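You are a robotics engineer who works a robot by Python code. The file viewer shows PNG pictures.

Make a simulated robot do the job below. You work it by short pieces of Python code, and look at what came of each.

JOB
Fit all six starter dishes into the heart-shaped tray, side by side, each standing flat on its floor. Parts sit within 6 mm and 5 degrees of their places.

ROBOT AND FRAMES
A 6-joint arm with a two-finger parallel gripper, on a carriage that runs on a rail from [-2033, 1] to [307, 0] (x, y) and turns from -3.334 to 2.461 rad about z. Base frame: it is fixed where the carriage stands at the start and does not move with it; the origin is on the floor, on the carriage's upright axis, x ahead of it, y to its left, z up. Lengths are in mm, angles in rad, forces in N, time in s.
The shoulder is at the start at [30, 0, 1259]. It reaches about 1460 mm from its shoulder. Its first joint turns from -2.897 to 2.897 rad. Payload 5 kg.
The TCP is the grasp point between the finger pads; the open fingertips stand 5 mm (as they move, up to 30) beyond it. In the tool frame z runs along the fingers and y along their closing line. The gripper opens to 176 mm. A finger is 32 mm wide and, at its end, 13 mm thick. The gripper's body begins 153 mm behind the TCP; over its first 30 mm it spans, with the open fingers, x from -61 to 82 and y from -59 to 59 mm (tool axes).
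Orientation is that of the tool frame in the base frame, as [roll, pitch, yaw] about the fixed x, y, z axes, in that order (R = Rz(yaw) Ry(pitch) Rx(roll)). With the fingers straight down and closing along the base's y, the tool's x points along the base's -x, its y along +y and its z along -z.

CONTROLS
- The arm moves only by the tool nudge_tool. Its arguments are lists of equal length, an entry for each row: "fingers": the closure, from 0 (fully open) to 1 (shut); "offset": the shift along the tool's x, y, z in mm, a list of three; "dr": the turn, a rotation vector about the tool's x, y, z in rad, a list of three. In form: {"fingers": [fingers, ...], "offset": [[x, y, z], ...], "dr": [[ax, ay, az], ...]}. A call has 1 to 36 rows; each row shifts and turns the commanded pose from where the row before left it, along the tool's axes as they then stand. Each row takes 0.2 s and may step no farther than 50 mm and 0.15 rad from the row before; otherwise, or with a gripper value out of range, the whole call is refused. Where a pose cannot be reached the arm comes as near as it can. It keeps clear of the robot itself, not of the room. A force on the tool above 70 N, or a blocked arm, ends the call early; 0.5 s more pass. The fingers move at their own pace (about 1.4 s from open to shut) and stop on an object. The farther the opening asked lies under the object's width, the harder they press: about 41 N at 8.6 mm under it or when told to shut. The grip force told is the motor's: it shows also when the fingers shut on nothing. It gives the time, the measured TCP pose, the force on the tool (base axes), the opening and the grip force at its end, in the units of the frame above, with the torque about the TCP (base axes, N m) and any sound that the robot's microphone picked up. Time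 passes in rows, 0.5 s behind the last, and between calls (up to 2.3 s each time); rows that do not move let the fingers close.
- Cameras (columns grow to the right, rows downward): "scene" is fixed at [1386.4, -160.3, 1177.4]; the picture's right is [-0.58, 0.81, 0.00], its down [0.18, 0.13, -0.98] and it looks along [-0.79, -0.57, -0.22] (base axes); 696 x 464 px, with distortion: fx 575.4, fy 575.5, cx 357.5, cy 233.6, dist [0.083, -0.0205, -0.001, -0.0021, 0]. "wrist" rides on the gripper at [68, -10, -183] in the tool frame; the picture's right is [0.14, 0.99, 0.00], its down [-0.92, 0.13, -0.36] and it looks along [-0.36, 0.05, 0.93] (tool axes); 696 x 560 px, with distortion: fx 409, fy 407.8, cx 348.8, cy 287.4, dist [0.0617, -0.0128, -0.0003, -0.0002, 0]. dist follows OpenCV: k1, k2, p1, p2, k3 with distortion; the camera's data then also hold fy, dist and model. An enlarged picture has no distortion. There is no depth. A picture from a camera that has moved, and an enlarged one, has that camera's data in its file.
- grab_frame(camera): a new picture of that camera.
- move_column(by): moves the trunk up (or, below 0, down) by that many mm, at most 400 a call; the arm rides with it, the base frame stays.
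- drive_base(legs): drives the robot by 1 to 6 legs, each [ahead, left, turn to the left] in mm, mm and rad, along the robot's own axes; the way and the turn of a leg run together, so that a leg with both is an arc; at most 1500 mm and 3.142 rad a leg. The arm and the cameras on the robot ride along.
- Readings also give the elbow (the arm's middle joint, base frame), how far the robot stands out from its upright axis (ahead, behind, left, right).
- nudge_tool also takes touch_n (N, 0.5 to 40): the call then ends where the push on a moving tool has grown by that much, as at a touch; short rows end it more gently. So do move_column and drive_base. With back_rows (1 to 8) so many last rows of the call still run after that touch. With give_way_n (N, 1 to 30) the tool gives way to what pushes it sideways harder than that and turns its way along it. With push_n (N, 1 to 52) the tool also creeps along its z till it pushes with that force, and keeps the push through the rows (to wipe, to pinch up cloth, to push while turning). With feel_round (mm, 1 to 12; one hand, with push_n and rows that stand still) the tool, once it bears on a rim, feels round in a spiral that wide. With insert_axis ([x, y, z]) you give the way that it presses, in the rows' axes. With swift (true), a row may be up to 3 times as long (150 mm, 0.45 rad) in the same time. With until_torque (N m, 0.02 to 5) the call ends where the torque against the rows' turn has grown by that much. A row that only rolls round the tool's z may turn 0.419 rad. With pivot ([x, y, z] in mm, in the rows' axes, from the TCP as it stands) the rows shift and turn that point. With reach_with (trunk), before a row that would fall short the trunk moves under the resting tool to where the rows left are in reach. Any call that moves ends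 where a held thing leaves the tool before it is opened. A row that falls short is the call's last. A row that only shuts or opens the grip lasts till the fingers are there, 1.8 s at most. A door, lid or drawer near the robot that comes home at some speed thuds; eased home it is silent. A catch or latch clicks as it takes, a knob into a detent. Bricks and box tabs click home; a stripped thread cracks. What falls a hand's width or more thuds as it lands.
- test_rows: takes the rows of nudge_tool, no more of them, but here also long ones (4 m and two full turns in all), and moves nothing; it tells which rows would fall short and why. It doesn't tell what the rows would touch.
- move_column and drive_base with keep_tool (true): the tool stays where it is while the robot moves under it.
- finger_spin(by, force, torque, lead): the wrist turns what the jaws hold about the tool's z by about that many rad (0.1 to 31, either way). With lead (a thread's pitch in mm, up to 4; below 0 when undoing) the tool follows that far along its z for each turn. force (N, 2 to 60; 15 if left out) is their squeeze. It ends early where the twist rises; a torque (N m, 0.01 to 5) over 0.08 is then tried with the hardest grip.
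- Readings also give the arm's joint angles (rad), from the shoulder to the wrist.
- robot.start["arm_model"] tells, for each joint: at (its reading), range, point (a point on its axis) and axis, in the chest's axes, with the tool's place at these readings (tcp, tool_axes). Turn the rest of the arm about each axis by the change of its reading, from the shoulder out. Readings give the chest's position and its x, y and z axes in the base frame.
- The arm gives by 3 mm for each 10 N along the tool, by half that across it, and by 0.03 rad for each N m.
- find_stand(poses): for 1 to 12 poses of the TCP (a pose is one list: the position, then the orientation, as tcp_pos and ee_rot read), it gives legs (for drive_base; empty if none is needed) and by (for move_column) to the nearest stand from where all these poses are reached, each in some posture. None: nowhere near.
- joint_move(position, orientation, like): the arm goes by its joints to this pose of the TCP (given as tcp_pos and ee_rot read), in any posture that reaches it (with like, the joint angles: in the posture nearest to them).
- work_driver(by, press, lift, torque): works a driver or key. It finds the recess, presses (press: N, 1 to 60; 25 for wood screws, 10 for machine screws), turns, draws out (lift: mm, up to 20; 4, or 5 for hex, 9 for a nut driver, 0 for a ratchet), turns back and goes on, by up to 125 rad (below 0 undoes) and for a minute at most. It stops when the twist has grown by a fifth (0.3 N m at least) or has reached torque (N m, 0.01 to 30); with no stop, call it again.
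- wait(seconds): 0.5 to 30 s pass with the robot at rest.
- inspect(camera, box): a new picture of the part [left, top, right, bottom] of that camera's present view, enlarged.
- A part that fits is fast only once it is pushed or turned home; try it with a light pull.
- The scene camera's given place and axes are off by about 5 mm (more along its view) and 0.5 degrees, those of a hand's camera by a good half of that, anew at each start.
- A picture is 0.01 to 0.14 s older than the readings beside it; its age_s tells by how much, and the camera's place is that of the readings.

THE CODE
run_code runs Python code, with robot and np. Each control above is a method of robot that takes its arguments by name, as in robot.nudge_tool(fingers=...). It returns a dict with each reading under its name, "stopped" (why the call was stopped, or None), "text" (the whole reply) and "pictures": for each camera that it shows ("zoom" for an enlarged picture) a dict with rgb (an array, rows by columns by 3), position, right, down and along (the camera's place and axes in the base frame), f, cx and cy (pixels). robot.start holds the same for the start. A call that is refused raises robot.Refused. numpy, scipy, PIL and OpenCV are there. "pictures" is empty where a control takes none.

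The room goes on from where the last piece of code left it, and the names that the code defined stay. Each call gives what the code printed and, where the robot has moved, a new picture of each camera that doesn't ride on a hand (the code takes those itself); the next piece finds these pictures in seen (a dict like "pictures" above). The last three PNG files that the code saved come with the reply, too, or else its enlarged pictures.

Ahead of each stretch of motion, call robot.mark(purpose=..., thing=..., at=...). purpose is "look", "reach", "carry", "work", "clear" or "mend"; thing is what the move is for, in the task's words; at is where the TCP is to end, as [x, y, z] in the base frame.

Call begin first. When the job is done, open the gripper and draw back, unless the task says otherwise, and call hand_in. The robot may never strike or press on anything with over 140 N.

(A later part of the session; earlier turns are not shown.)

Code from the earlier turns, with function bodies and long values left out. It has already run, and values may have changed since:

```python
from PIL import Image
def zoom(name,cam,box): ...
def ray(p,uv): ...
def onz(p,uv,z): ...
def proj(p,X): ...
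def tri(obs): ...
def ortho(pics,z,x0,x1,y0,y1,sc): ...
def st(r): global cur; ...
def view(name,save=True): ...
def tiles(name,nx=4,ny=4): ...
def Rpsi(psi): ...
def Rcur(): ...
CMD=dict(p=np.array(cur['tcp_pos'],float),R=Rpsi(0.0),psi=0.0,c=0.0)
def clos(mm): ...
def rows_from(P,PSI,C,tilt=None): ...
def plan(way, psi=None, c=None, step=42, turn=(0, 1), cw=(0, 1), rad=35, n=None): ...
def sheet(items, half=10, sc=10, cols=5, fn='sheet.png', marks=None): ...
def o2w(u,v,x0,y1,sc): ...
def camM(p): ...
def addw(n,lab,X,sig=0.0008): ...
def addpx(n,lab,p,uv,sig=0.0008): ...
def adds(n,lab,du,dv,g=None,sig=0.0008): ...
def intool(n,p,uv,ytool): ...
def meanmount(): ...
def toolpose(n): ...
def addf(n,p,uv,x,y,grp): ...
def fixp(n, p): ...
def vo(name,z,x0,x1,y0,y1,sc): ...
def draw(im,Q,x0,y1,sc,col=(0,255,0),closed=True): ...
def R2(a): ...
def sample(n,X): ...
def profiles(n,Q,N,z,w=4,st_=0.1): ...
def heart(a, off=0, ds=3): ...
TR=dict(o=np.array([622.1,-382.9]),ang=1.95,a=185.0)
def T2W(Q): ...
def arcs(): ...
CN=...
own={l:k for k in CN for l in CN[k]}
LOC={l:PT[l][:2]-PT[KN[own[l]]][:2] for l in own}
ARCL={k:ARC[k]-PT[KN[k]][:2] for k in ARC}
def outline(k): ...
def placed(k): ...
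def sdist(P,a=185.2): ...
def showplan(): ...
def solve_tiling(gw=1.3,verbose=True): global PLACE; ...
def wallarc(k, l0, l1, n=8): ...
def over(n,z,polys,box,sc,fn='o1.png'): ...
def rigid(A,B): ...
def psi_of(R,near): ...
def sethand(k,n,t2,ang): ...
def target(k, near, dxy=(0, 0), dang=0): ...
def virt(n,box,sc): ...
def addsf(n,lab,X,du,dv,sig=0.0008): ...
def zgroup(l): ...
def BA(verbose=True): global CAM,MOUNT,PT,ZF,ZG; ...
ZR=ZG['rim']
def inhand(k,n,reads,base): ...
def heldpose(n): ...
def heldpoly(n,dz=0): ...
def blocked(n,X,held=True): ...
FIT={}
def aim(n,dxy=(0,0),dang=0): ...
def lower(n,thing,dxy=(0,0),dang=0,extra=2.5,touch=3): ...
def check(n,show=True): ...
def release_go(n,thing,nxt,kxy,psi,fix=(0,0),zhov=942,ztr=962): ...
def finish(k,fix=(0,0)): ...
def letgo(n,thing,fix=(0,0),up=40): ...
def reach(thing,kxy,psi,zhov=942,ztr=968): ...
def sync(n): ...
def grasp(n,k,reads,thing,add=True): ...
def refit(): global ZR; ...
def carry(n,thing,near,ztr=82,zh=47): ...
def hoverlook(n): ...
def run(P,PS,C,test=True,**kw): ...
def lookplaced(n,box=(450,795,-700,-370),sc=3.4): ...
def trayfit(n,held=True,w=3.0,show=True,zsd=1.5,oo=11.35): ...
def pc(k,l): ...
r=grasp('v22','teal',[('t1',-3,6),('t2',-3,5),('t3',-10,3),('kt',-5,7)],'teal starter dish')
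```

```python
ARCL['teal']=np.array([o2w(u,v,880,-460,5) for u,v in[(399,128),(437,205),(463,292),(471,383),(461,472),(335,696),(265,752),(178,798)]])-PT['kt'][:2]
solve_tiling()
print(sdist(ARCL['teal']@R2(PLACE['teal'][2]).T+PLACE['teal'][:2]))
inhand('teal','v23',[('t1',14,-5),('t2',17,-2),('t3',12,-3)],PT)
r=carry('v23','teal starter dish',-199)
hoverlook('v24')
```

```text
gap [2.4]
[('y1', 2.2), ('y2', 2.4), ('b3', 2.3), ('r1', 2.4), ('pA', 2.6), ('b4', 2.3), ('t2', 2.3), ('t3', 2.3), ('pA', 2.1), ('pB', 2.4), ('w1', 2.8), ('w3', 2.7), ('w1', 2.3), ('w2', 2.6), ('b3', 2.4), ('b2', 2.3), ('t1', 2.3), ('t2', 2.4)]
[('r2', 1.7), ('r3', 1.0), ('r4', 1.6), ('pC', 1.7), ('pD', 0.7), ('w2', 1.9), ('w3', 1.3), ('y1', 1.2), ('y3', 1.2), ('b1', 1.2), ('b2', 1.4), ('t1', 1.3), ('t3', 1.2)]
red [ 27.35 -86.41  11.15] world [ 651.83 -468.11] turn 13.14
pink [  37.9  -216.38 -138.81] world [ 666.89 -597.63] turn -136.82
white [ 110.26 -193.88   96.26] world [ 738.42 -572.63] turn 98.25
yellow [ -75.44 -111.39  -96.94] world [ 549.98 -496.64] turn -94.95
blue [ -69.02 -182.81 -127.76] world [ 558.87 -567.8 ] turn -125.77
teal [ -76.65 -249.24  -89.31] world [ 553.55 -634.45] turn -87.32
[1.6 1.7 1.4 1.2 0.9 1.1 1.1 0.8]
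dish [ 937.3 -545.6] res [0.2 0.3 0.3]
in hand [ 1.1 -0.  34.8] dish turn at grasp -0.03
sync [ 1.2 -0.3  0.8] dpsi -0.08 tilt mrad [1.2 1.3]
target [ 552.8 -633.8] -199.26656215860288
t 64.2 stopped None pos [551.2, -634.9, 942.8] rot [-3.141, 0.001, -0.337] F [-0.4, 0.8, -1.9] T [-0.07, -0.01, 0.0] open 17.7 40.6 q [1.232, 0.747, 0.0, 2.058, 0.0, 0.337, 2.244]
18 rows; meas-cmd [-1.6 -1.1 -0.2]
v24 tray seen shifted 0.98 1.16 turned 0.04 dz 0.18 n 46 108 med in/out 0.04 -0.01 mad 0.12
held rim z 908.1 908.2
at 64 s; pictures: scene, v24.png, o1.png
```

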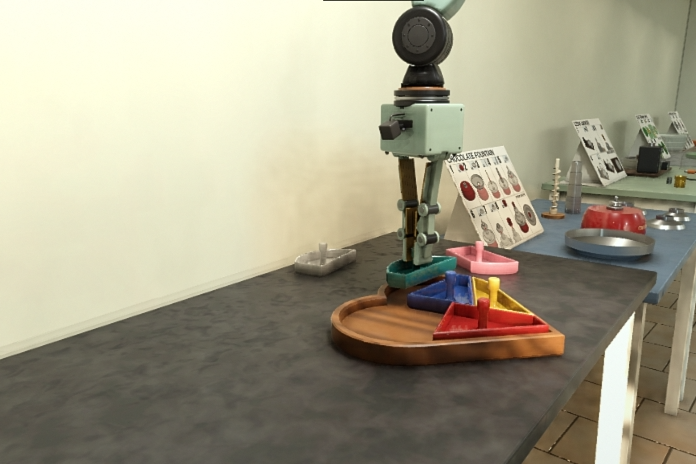

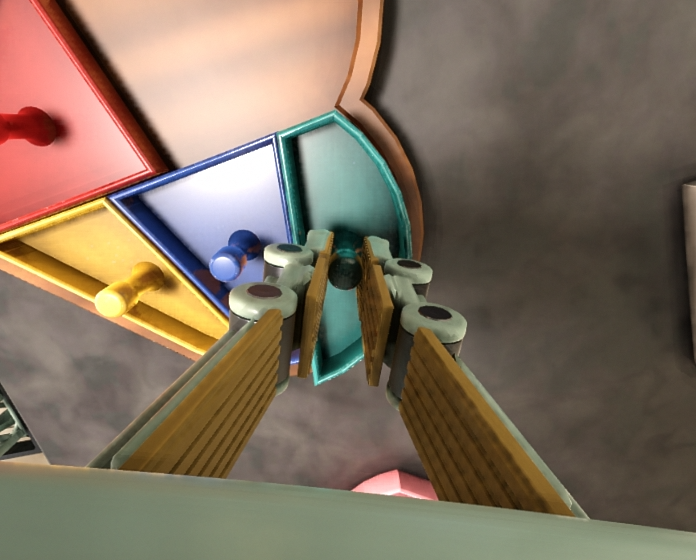

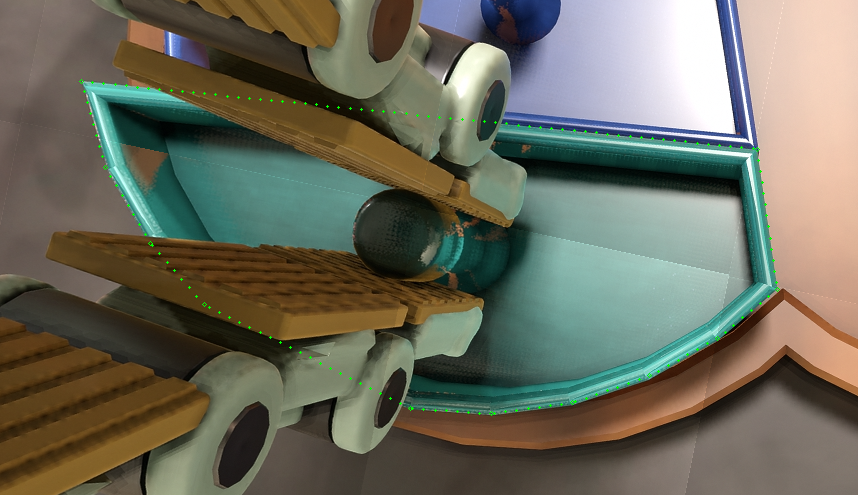

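```python
r=lower('v24','teal starter dish',dxy=(0.2,0.4),extra=3)
view('v25',False); tiles('v25'); check('v25')
zoom('s25','scene',[360,250,540,370])
```

```text
sync [-0.3  0.3 -0.2] dpsi -0.04 tilt mrad [ 1.  -0.2]
correction [1.2 0.9] dpsi 0.08
z 942.8008379856134 -> 911.2817137588434 14 rows
t 67.2 stopped stopped in row 13: the force on the tool changed by as much as was asked; the commanded pose now lies on the row's line, as far along as the tool got pos [554.0, -633.4, 912.7] rot [-3.14, -0.001, -0.337] F [0.0, 0.8, 0.4] T [-0.08, 0.03, 0.03] open 17.7 40.5 q [1.229, 0.792, 0.0, 2.058, 0.005, 0.29, 2.243]
v25 tray seen shifted 0.06 0.53 turned -0.12 dz -1.55 n 58 87 med in/out 0.05 -0.01 mad 0.10
teal off its place by [ 1.05 -0.25] deg 0.12 rim z 875.8 rise 14.9
s25 3.85 times; it has an f, cx and cy of its own (460, 696, 3) 2213.5 -5.8 -62.8
at 67 s; pictures: scene, o1.png, s25.png
```

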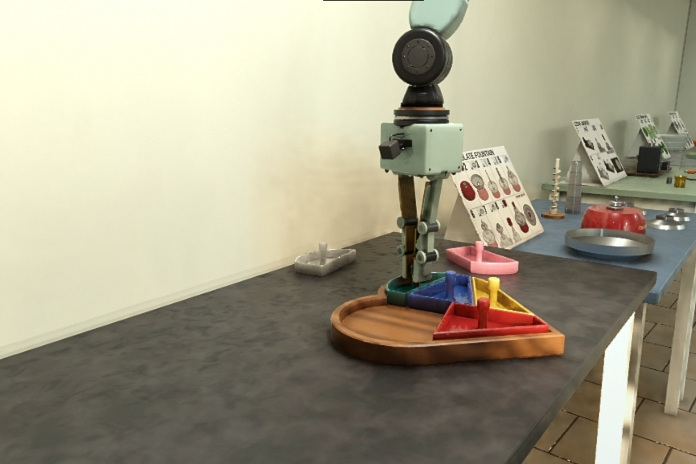

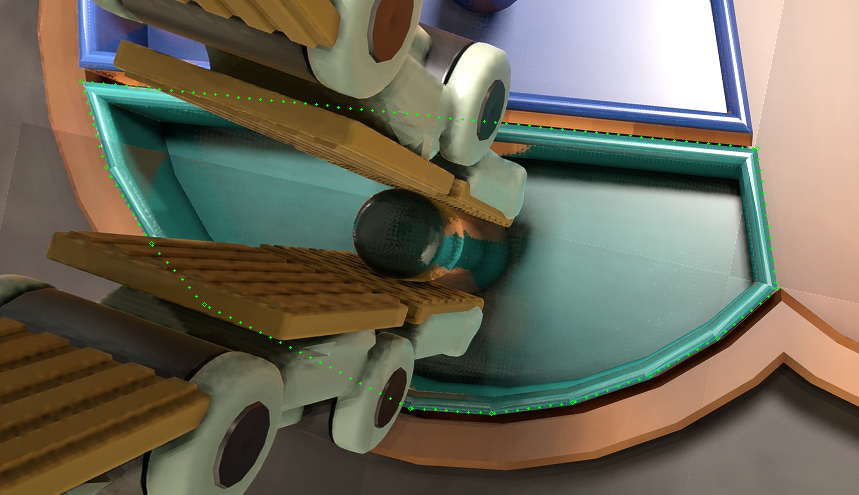

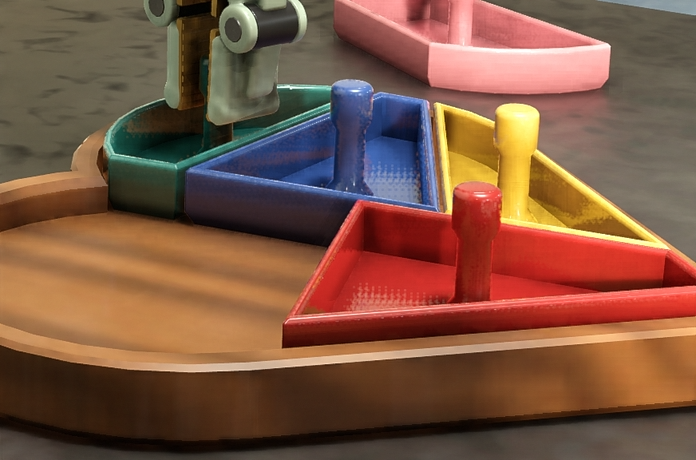

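```python
r=letgo('v25','teal starter dish',fix=(-0.8,0.4))
view('v26',False); tiles('v26')
if r['stopped'] is None:
    r=reach('white starter dish',PT['kw'],-105)
    view('v27'); tiles('v27')
    lookplaced('v26',(455,700,-700,-440),3.4)
    sheet([('v27',l,*PT[l]) for l in('w1','w2','w3','kw')],half=12,cols=4)
```

```text
sync [-0.5 -0.3 -0.3] dpsi -0.05 tilt mrad [3.5 0.1]
t 69.3 stopped None pos [551.6, -631.8, 952.6] rot [3.139, -0.002, -0.336] F [0.1, 0.8, 0.1] T [0.07, 0.01, -0.01] open 43.8 0.0 q [1.23, 0.73, 0.0, 2.065, 0.003, 0.342, 2.243]
6 rows; meas-cmd [-1.1  1.5  0.2]
t 72.8 stopped None pos [478.2, -901.8, 941.5] rot [3.141, 0.001, 1.314] F [0.4, -0.5, -0.6] T [0.02, 0.02, -0.01] open 43.8 0.1 q [1.407, 0.97, 0.0, 1.422, -0.002, 0.747, 0.421]
15 rows; meas-cmd [ 1.7  1.9 -0.5]
v26 tray seen shifted 1.02 1.65 turned -0.02 dz -1.17 n 60 115 med in/out 0.01 0.01 mad 0.11
at 73 s; pictures: scene, v27.png, o1.png, sheet.png
```

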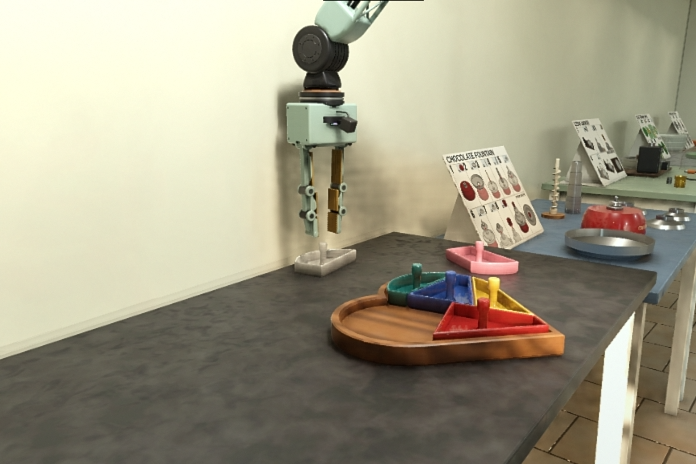

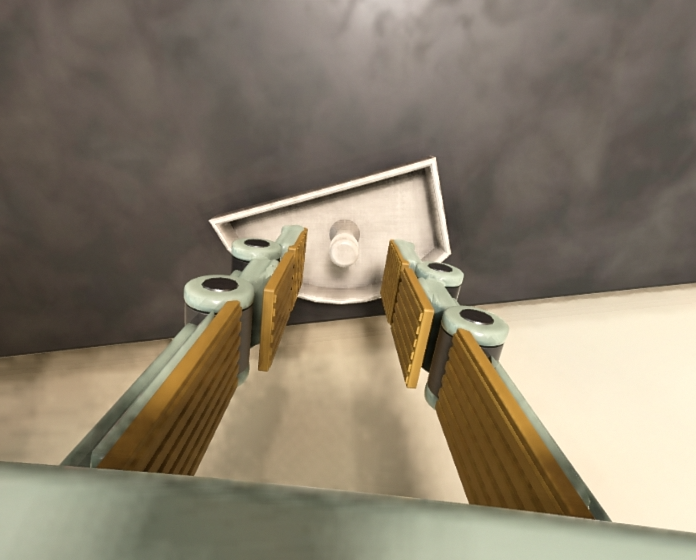

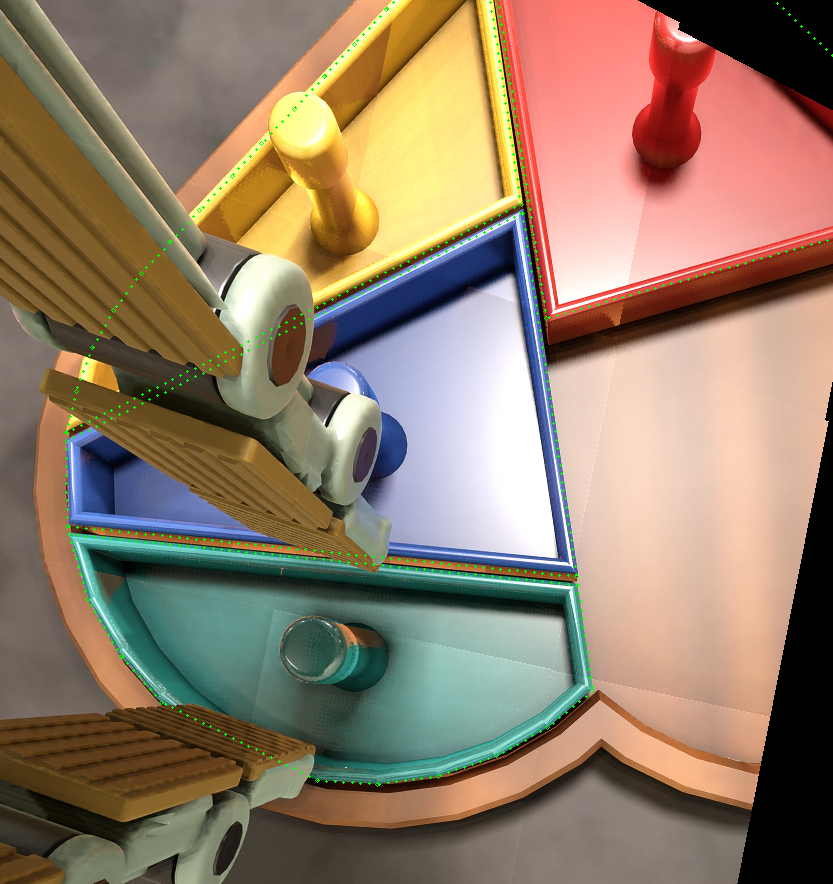

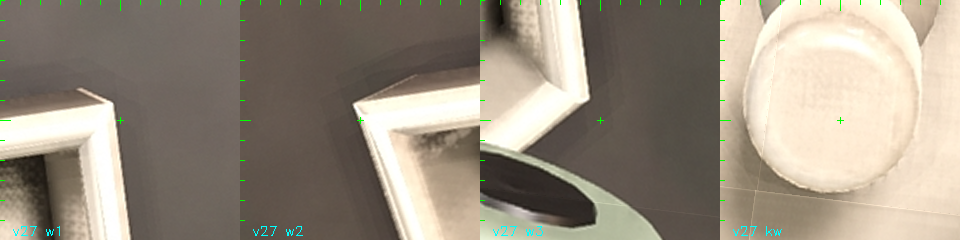

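```python
r=grasp('v27','white',[('w1',-8,-18),('w2',-7,-17),('w3',-9,-20),('kw',-7,-14)],'white starter dish')
view('v28'); tiles('v28')
refit()
over('v27',ZR,[outline('white')+PT['kw'][:2]],(380,560,-965,-845),5)
sheet([('v28',l,*PT[l]) for l in('w1','w2','w3')],half=12,cols=3)
```

```text
sync [ 0.1  2.9 -0.9] dpsi 0.24 tilt mrad [-0.7  0.7]
t 75.1 stopped None pos [474.4, -904.4, 897.0] rot [3.141, 0.001, 1.314] F [-0.9, -0.5, 0.4] T [-0.07, 0.27, 0.02] open 17.8 40.8 q [1.408, 1.019, 0.0, 1.421, -0.002, 0.7, 0.419]
6 rows; meas-cmd [-1.4 -2.1  1.8]
mount [ 1.3  1.  -1.3  0.3  4.6  1.3] sd [0.4 0.4 0.9 1.3 1.2 1.2] z {'knob': 889.3, 'rim': 860.8, 'ttop': 869.2} tips [29.4  5.1]
s0 [ 0.8  0.8  1.2 -0.1 -0.2 -3.8]; v0 [ 0.   1.  -0.7 -0.4 -0.1 -0.7]; v1 [-0.4 -0.4 -0.3 -0.   0.1  0. ]; v12 [ 0.4 -1.   0.6  0.2  0.1  0.4]; v17 [-2.  -0.5 -1.9  0.2 -0.2  0.1]; v2 [ 0.8 -0.9  0.5  0.6 -0.1 -0.2]; v22 [ 0.1 -0.4 -0.   0.1 -0.1  0.3]; v27 [ 0.6  1.3  0.  -0.2  0.1  0.1]; v3 [ 0.8  0.  -0.5  0.   0.2  0. ]; v5 [ 0.   0.7  4.6 -0.2  0.4  0.2]; v6 [-0.2 -0.   0.1 -0.  -0.  -0.1]
rms 0.3634703089545909
at 75 s; pictures: scene, v28.png, o1.png, sheet.png
```

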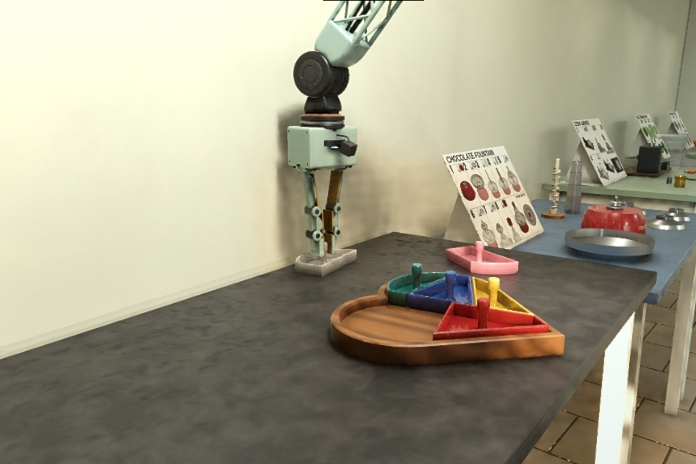

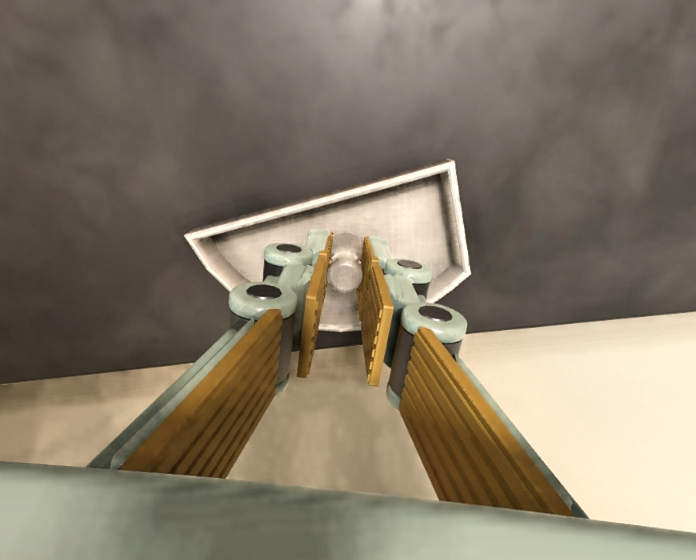

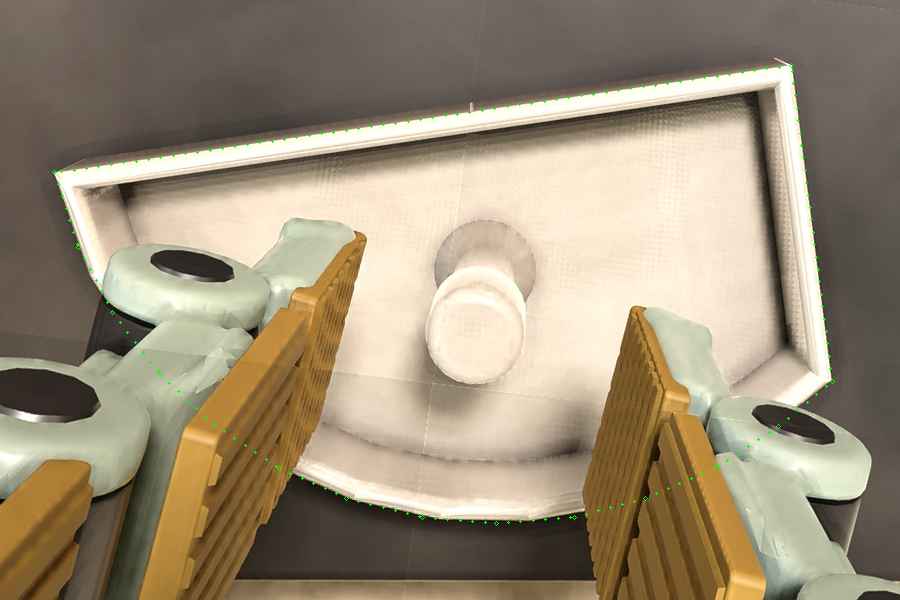

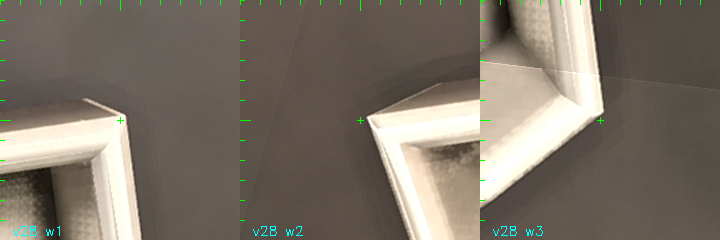

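```python
solve_tiling()
inhand('white','v28',[('w1',6,-4),('w2',7,-3),('w3',4,-7)],PT)
r=carry('v28','white starter dish',-7)
hoverlook('v29')
```

```text
gap [2.42]
[('y1', 2.3), ('y2', 2.4), ('b3', 2.3), ('r1', 2.5), ('pA', 2.6), ('b4', 2.3), ('t2', 2.4), ('t3', 2.4), ('pA', 2.2), ('pB', 2.5), ('w1', 2.7), ('w3', 2.7), ('w1', 2.4), ('w2', 2.6), ('b3', 2.5), ('b2', 2.3), ('t1', 2.3), ('t2', 2.4)]
[('r2', 1.7), ('r3', 1.0), ('r4', 1.6), ('pC', 1.7), ('pD', 0.7), ('w2', 1.9), ('w3', 1.4), ('y1', 1.2), ('y3', 1.2), ('b1', 1.2), ('b2', 1.5), ('t1', 1.3), ('t3', 1.2)]
red [ 27.34 -86.38  11.17] world [ 651.82 -468.08] turn 13.16
pink [  37.91 -216.35 -138.8 ] world [ 666.9  -597.61] turn -136.81
white [ 110.69 -193.79   96.25] world [ 738.85 -572.52] turn 98.24
yellow [ -75.45 -111.37  -96.92] world [ 549.96 -496.62] turn -94.93
blue [ -69.02 -182.8  -127.74] world [ 558.87 -567.78] turn -125.75
teal [ -76.65 -249.24  -89.28] world [ 553.55 -634.45] turn -87.29
dish [ 477.  -903.3] res [0.1 0.2 0.3]
in hand [-0.6  0.3 35.4] dish turn at grasp 0.06
sync [ 1.  -0.4  1.4] dpsi 0.07 tilt mrad [ 0.3 -0.1]
target [ 738.5 -572.4] -6.517238530696616
t 79.6 stopped None pos [739.8, -575.5, 942.6] rot [-3.139, 0.001, 3.022] F [-0.8, -0.1, -2.1] T [-0.03, -0.04, 0.0] open 17.8 41.0 q [0.949, 0.771, 0.0, 1.979, -0.003, 0.389, -0.829]
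20 rows; meas-cmd [ 1.3 -3.1 -1. ]
v29 tray seen shifted 1.58 1.77 turned -0.16 dz 0.77 n 128 113 med in/out 0.05 -0.10 mad 0.10
held rim z 907.5 907.9
at 80 s; pictures: scene, v29.png, o1.png
```

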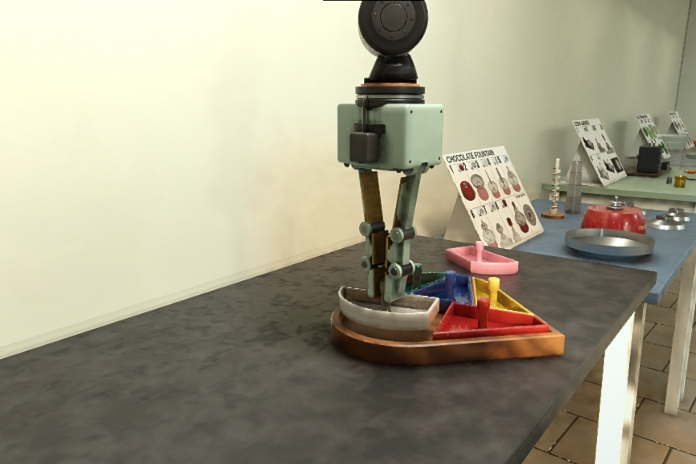

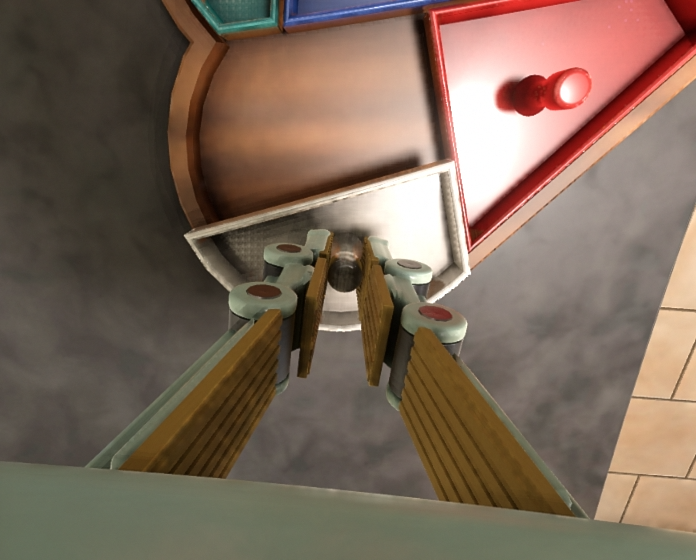

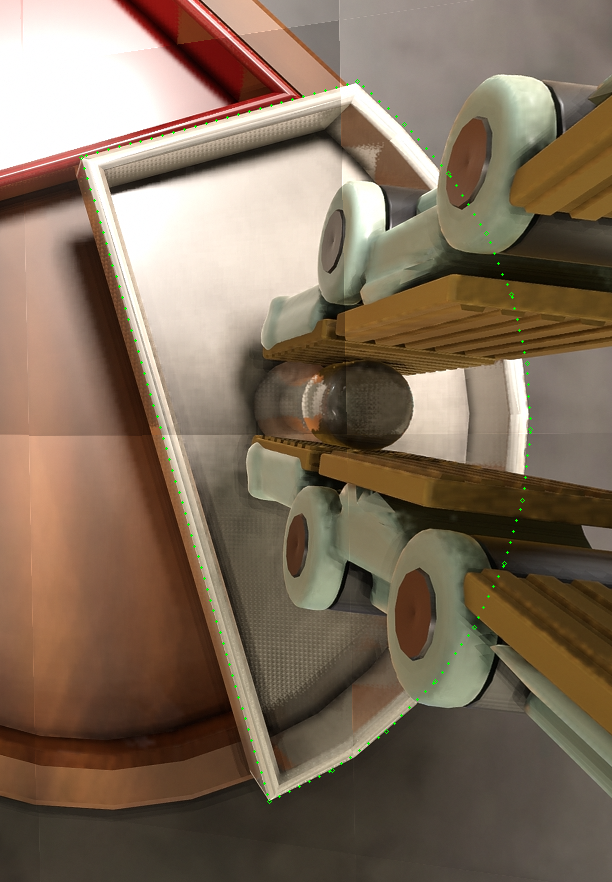

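```python
F=FIT['v29']
sheet([('v29',l,*F['app'](pc(own[l],l)),876.8) for l in('r1','r4','b4','t2','t3')],half=12,cols=5)
r=lower('v29','white starter dish',dxy=(0.1,-0.4),extra=3)
view('v30',False); tiles('v30'); check('v30')
zoom('s30','scene',[320,260,500,380])
```

```text
sync [ 2.1 -1.8 -1.2] dpsi -0.31 tilt mrad [-1.5 -2.1]
correction [-0.7  2.7] dpsi 0.14
z 942.4841983661628 -> 911.9386315606635 14 rows
t 82.3 stopped stopped in row 11: the force on the tool changed by as much as was asked; the commanded pose now lies on the row's line, as far along as the tool got pos [739.7, -572.2, 913.0] rot [-3.139, 0.001, 3.022] F [0.3, -0.6, -1.5] T [0.01, 0.01, -0.01] open 17.8 40.9 q [0.948, 0.812, 0.0, 1.984, -0.005, 0.344, -0.826]
v30 tray seen shifted 1.02 0.90 turned -0.14 dz -0.51 n 62 135 med in/out 0.28 -0.02 mad 0.09
white off its place by [-0.02 -0.14] deg -0.12 rim z 877.3 rise 16.5
s30 3.85 times; it has an f, cx and cy of its own (460, 696, 3) 2216.4 146.7 -101.4
at 82 s; pictures: scene, sheet.png, o1.png, s30.png
```

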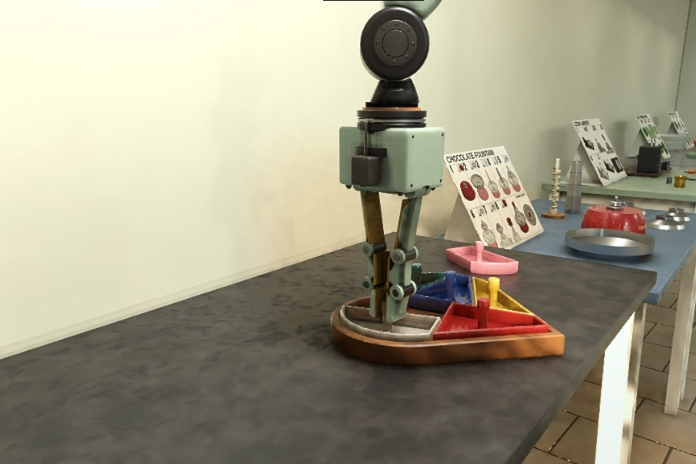

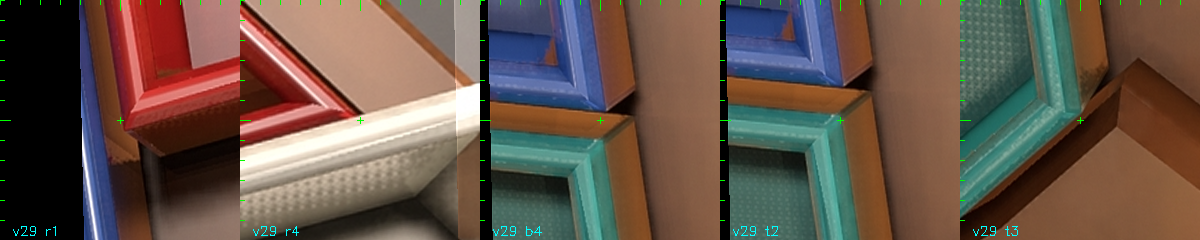

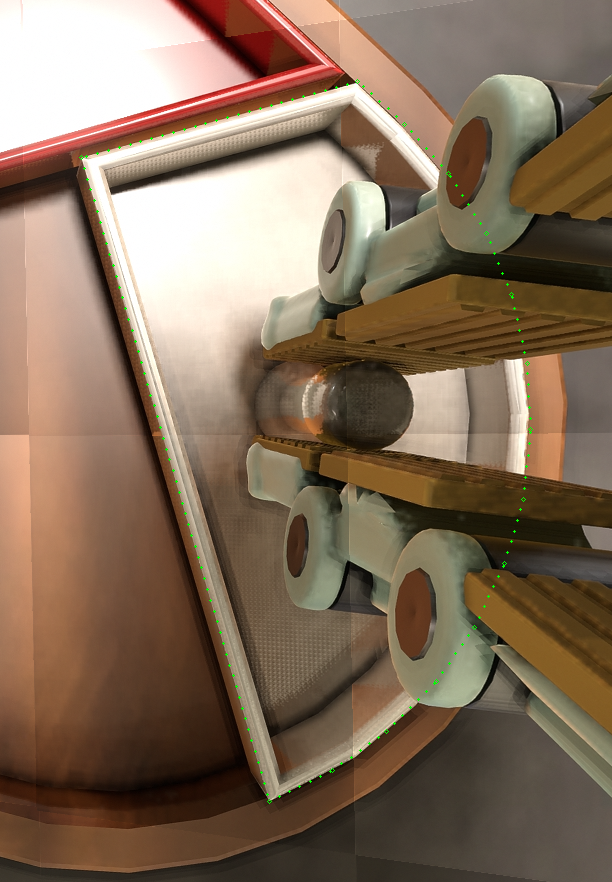

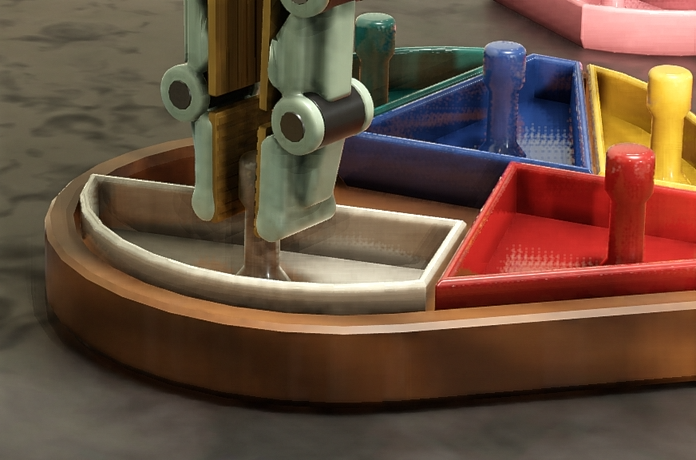

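```python
r=letgo('v30','white starter dish')
view('v31',False); tiles('v31')
if r['stopped'] is None:
    r=reach('pink starter dish',PT['kp'],CMD['psi'])
    view('v32'); tiles('v32')
    trayfit('v31',False,show=False)
    over('v31',876.8,[FIT['v31']['app'](placed('pink'))],(590,790,-690,-480),4.5)
    sheet([('v32',l,*PT[l]) for l in('pA','pB','pC','pD','kp')],half=12,cols=5)
```

```text
sync [-0.4  0.2  0.1] dpsi -0.11 tilt mrad [-2.4 -2. ]
t 84.0 stopped None pos [739.5, -572.9, 953.7] rot [-3.138, 0.001, 3.022] F [0.6, 0.1, -0.3] T [0.06, 0.05, 0.01] open 44.4 0.0 q [0.949, 0.756, 0.0, 1.984, -0.003, 0.398, -0.829]
4 rows; meas-cmd [ 0.2 -0.9  0.6]
t 87.5 stopped None pos [270.2, -645.3, 941.2] rot [-3.139, 0.003, 3.023] F [0.0, 0.1, -0.2] T [0.01, -0.02, -0.03] open 44.4 0.2 q [1.662, 0.735, 0.0, 2.115, 0.005, 0.291, -1.55]
14 rows; meas-cmd [ 0.4 -1.5 -0.8]
v31 tray seen shifted 0.25 0.40 turned -0.10 dz -0.07 n 57 148 med in/out 0.24 -0.01 mad 0.13
at 87 s; pictures: scene, v32.png, o1.png, sheet.png
```

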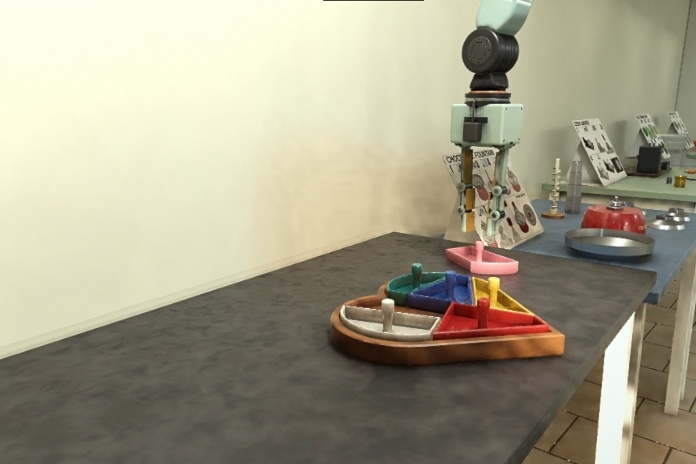

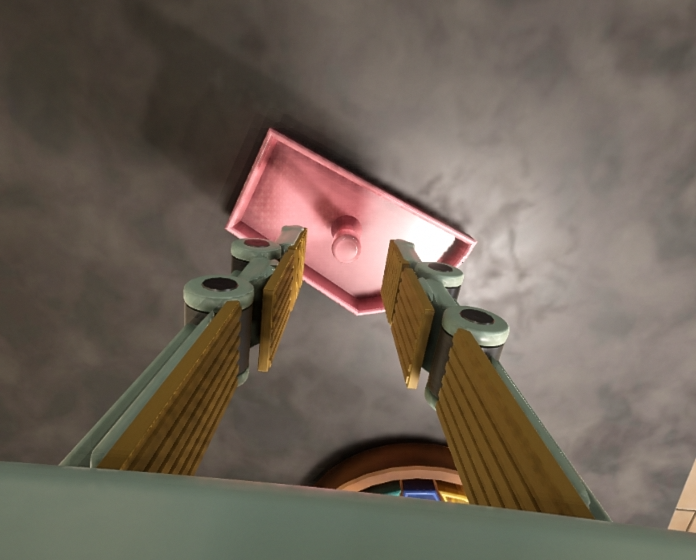

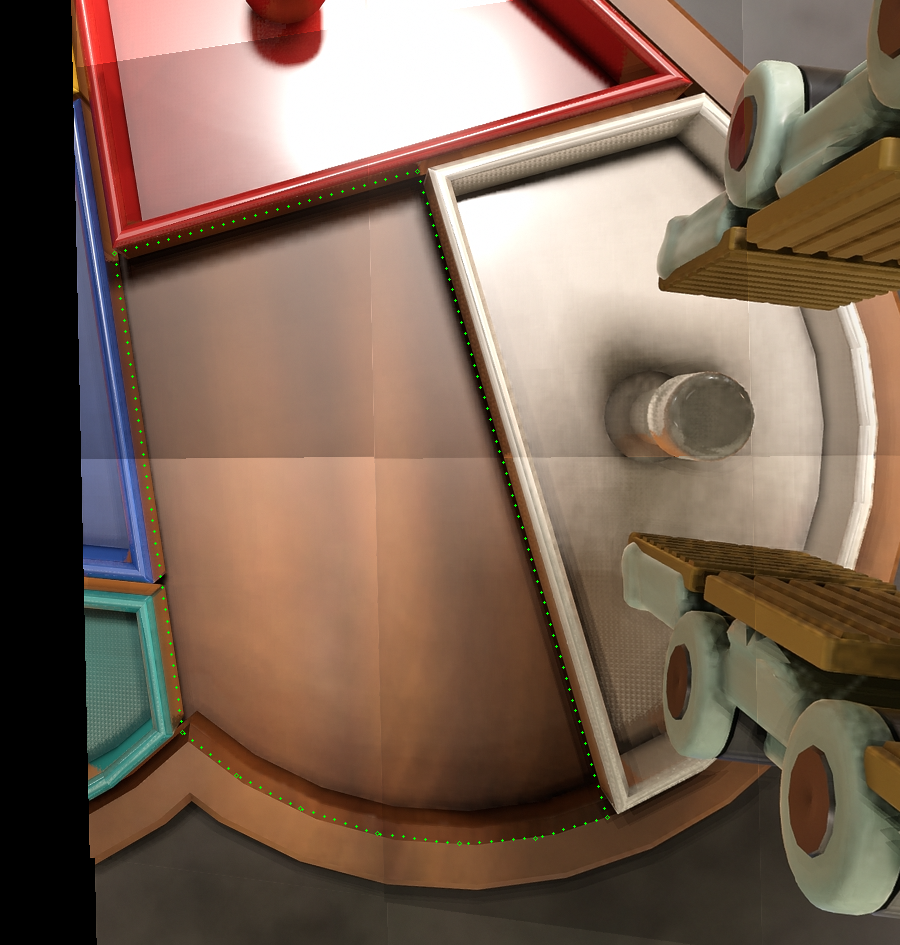

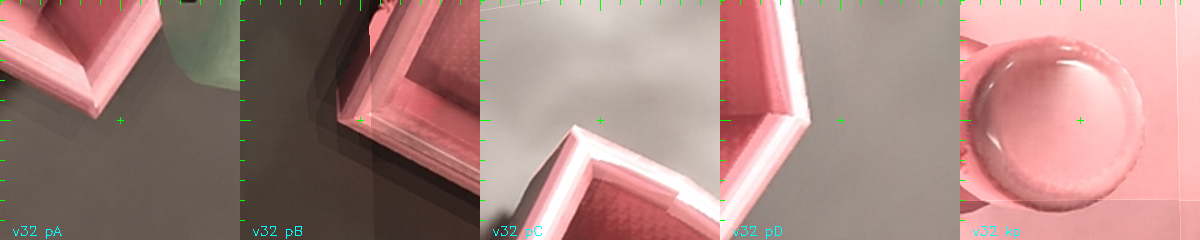

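```python
r=grasp('v32','pink',[('pA',-25,-1),('pB',-23,2),('pC',-26,5),('pD',-29,3),('kp',-22,4)],'pink starter dish')
view('v33'); tiles('v33')
refit()
sheet([('v33',l,*PT[l]) for l in('pA','pB','pC','pD')],half=12,cols=4)
```

```text
sync [-1.  -1.  -1.4] dpsi 0.07 tilt mrad [ 1.3 -1.6]
t 89.7 stopped None pos [268.5, -644.8, 895.8] rot [-3.139, 0.001, 3.022] F [1.3, -0.2, 1.2] T [0.01, -0.13, 0.04] open 17.5 40.2 q [1.662, 0.805, 0.0, 2.114, -0.002, 0.222, -1.543]
6 rows; meas-cmd [ 0.9 -0.6  0.6]
mount [ 1.3  1.  -1.3  0.2  4.6  1.2] sd [0.4 0.4 0.9 1.3 1.2 1.1] z {'knob': 889.1, 'rim': 860.6, 'ttop': 869.0} tips [29.3  5.1]
s0 [ 0.9  1.   0.9 -0.1 -0.3 -3.8]; v0 [-0.   0.6 -0.8 -0.2 -0.1 -0.6]; v1 [-0.5 -0.7 -0.4  0.1  0.1  0. ]; v12 [ 0.2 -0.9  0.7  0.2  0.   0.3]; v17 [-2.1 -0.5 -1.8  0.2 -0.2  0.1]; v2 [ 0.8 -1.1  0.4  0.7 -0.1 -0.2]; v22 [ 0.1 -0.6  0.   0.1 -0.1  0.3]; v27 [ 0.5  1.4  0.1 -0.2  0.1  0.1]; v3 [ 0.7 -0.  -0.5  0.   0.2  0. ]; v32 [ 0.1  1.9 -0.  -0.4 -0.   0.1]; v5 [-0.   0.6  4.7 -0.2  0.4  0.2]; v6 [-0.3 -0.   0.2 -0.  -0.  -0.1]
rms 0.3651903587129582
at 90 s; pictures: scene, v33.png, sheet.png
```

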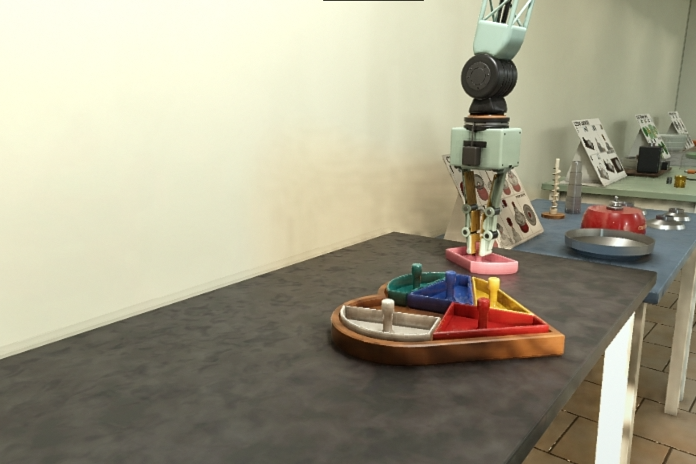

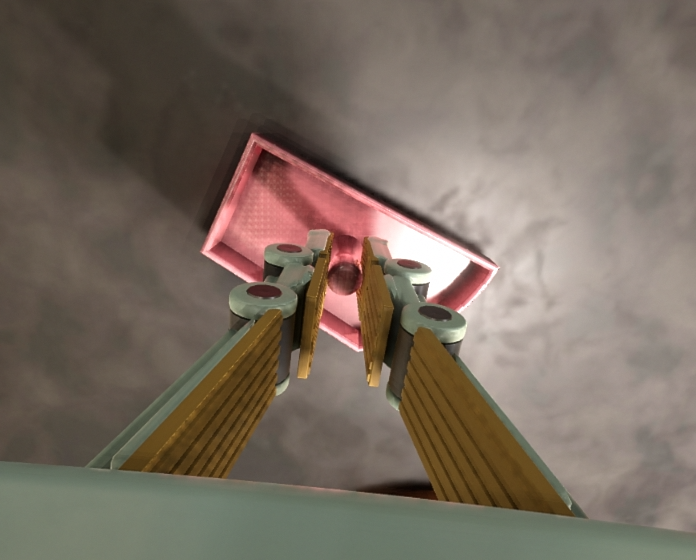

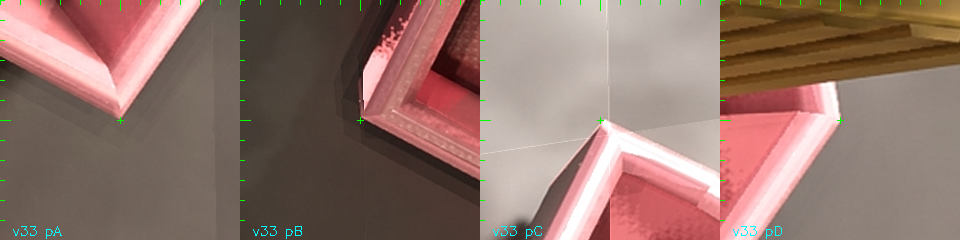

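```python
solve_tiling(verbose=False)
inhand('pink','v33',[('pA',1,-2),('pB',2,-2),('pC',4,1),('pD',1,-1)],PT)
r=carry('v33','pink starter dish',-144,ztr=85)
hoverlook('v34')
```

```text
dish [ 269.9 -643.9] res [0.1 0.1 0.2 0.1]
in hand [-1.4  0.2 33.8] dish turn at grasp -0.08
sync [ 0.9  0.3 -0.1] dpsi -0.12 tilt mrad [-1.1 -0.7]
target [ 668.6 -596.5] -143.15800468942416
t 95.3 stopped None pos [668.3, -596.1, 943.5] rot [-3.14, -0.006, 0.646] F [-0.6, 0.7, -2.0] T [-0.01, 0.01, 0.02] open 17.5 40.7 q [1.054, 0.756, 0.0, 2.026, 0.014, 0.361, 1.426]
25 rows; meas-cmd [-0.3  0.4  1.4]
v34 tray seen shifted 0.47 0.52 turned 0.03 dz -0.93 n 146 206 med in/out -0.00 -0.05 mad 0.10
held rim z 908.4 909.0
at 95 s; pictures: scene, v34.png, o1.png
```

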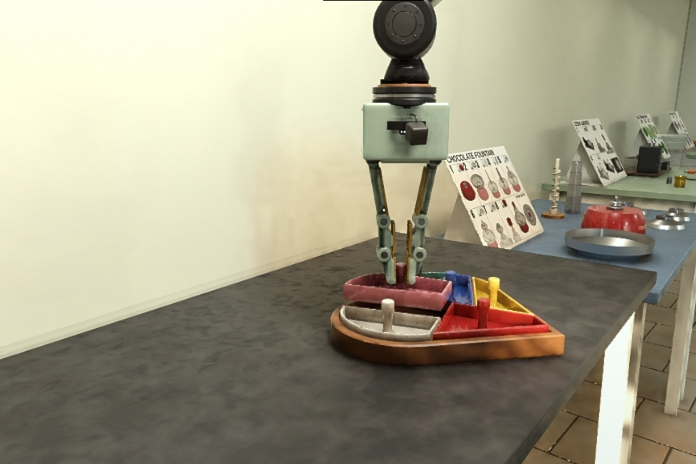

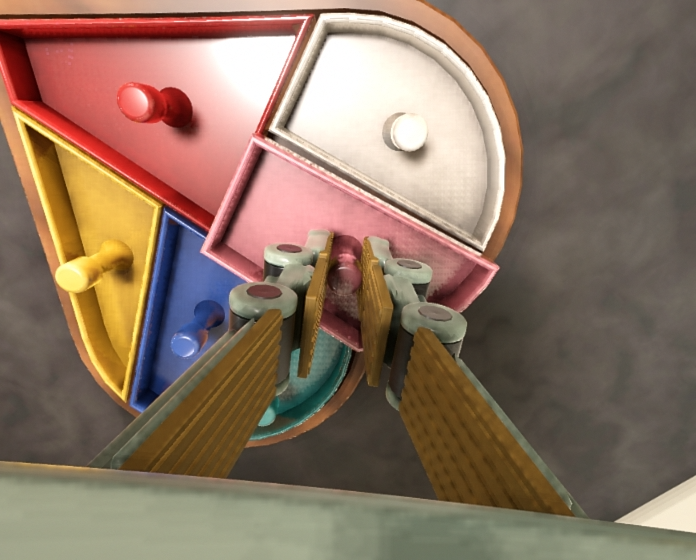

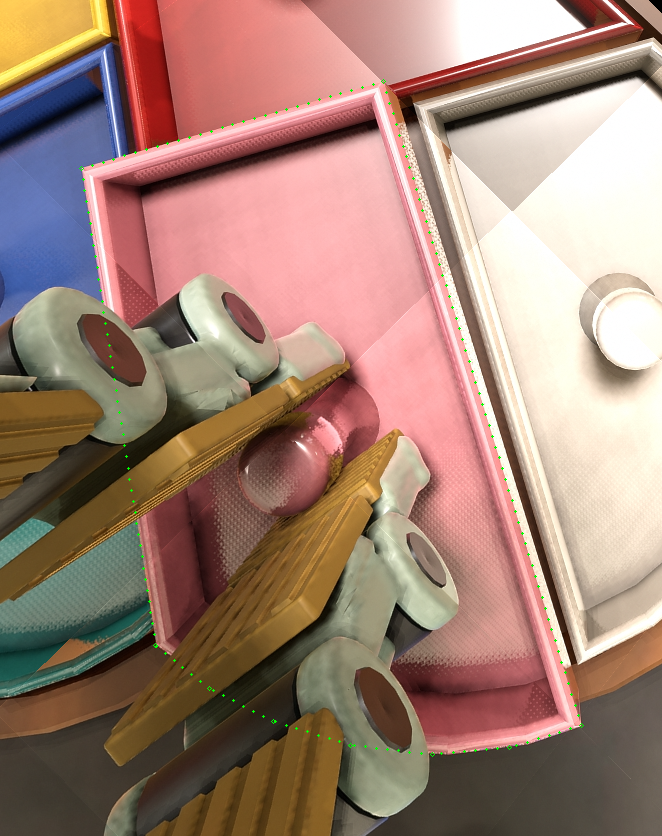

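```python
t,Rd=heldpose('v34'); HP={l:t+Rd@np.r_[LOC[l],0] for l in CN['pink']}
F=FIT['v34']
sheet([('v34',l,*HP[l]) for l in HP]+[('v34',l,*F['app'](pc(own[l],l)),876.8) for l in('w1','w2','r4','b3')],half=12,cols=4)
a=virt('v33',(190,120,510,360),1.8); b=virt('v34',(190,120,510,360),1.8)
Image.fromarray(np.hstack([a,b])).save('o1.png')
```

```text
at 95 s; pictures: sheet.png, o1.png
```

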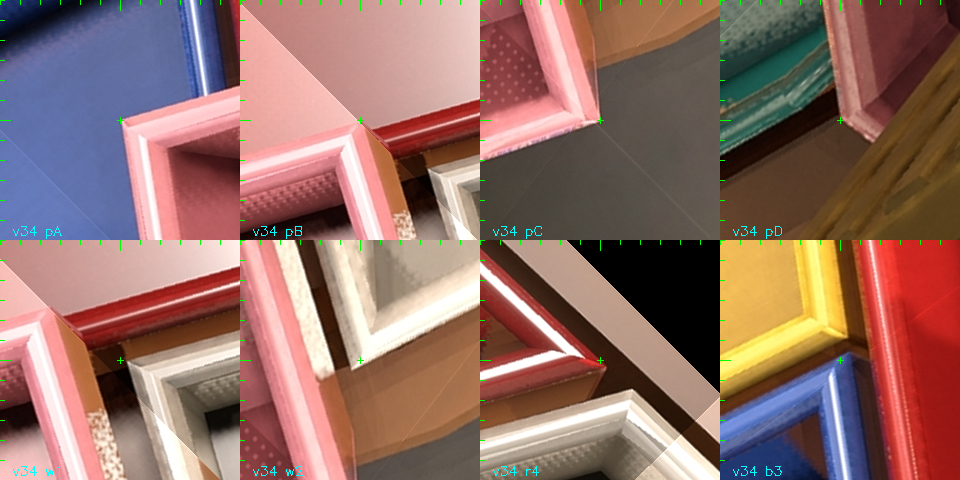

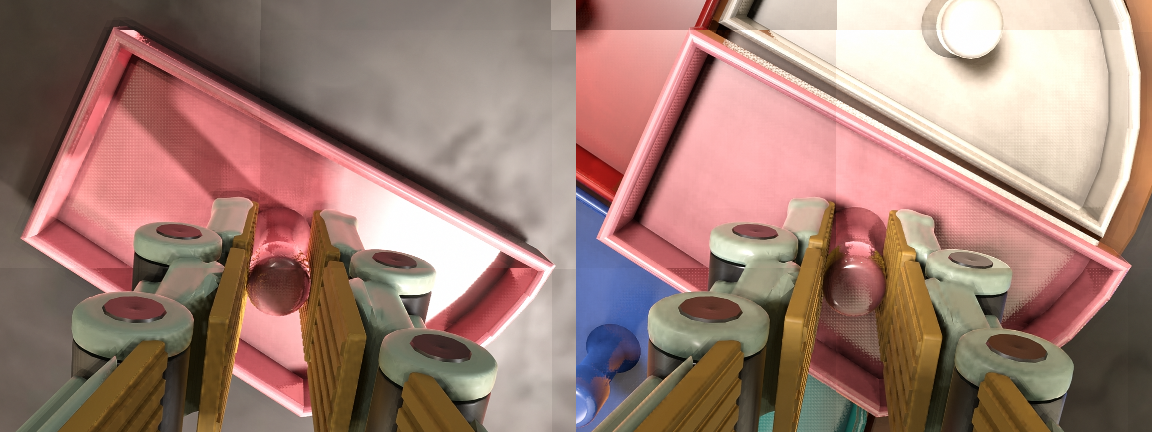

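```python
r=lower('v34','pink starter dish',dxy=(0,-0.3),extra=3)
view('v35'); tiles('v35'); check('v35',show=False)
zoom('s35','scene',[320,255,520,388])
```

```text
sync [0.8 0.9 1.4] dpsi 0.18 tilt mrad [4.3 4.3]
correction [-0.6 -1. ] dpsi -0.15
z 943.460483562542 -> 910.3937765955047 15 rows
t 97.6 stopped stopped in row 9: the force on the tool changed by as much as was asked; the commanded pose now lies on the row's line, as far along as the tool got pos [666.2, -596.2, 916.7] rot [-3.14, 0.003, 0.646] F [-0.2, -0.8, -2.0] T [-0.05, 0.02, -0.03] open 17.5 40.5 q [1.052, 0.794, 0.0, 2.026, -0.012, 0.321, 1.452]
v35 tray seen shifted 0.44 0.69 turned -0.03 dz 0.13 n 35 186 med in/out -0.01 -0.01 mad 0.28
pink off its place by [-1.2   0.11] deg 0.35 rim z 882.9 rise 22.3
s35 3.48 times; it has an f, cx and cy of its own (460, 696, 3) 2000.7 131.9 -74.3
at 98 s; pictures: scene, v35.png, s35.png
```

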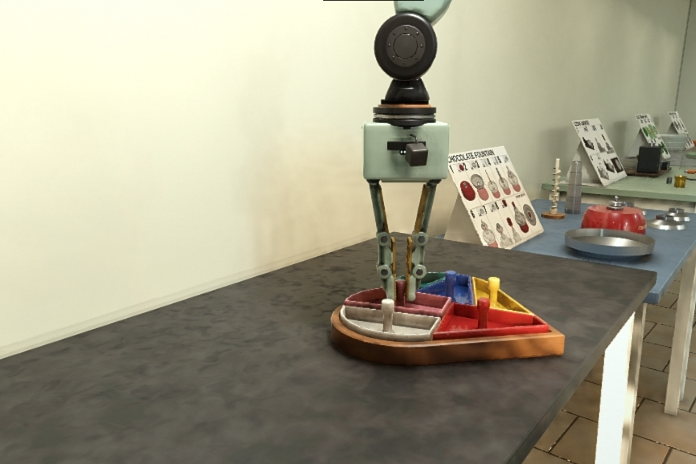

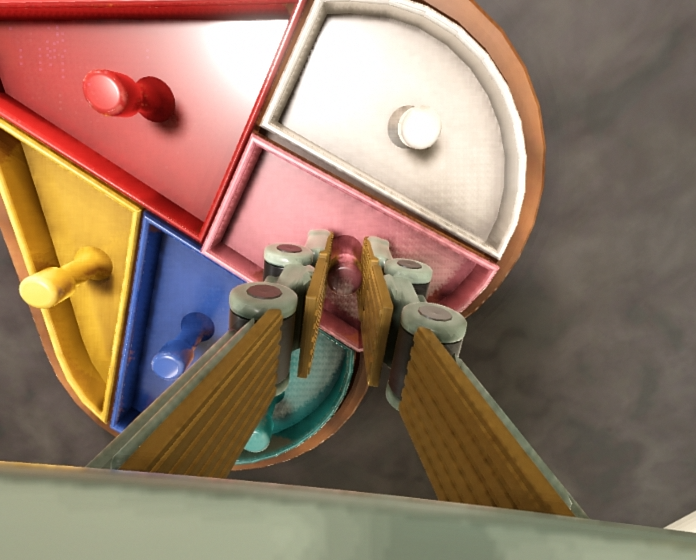

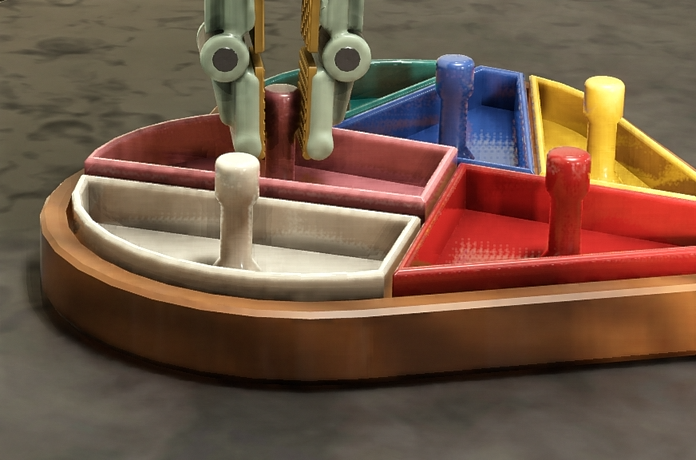

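```python
H=heldpoly('v35'); print(H[:,2].min(),H[:,2].max())
F=FIT['v35']; t,Rd=heldpose('v35'); HP={l:t+Rd@np.r_[LOC[l],0] for l in CN['pink']}
sheet([('v35',l,*HP[l]) for l in HP]+[('v35',l,*F['app'](pc(own[l],l)),876.8) for l in('w1','w2','r1','b3')],half=12,cols=4)
Wp=(H[:,:2]-F['c']-F['x'][:2])@R2(F['x'][2])+F['c']
print('wall gaps',sdist((Wp-TR['o'])@R2(TR['ang']))[2:])
```

```text
882.696113229501 883.1301139176331
wall gaps [2.3 1.7 1.4 1.2 0.8 0.2 0.4]
at 98 s; pictures: sheet.png
```

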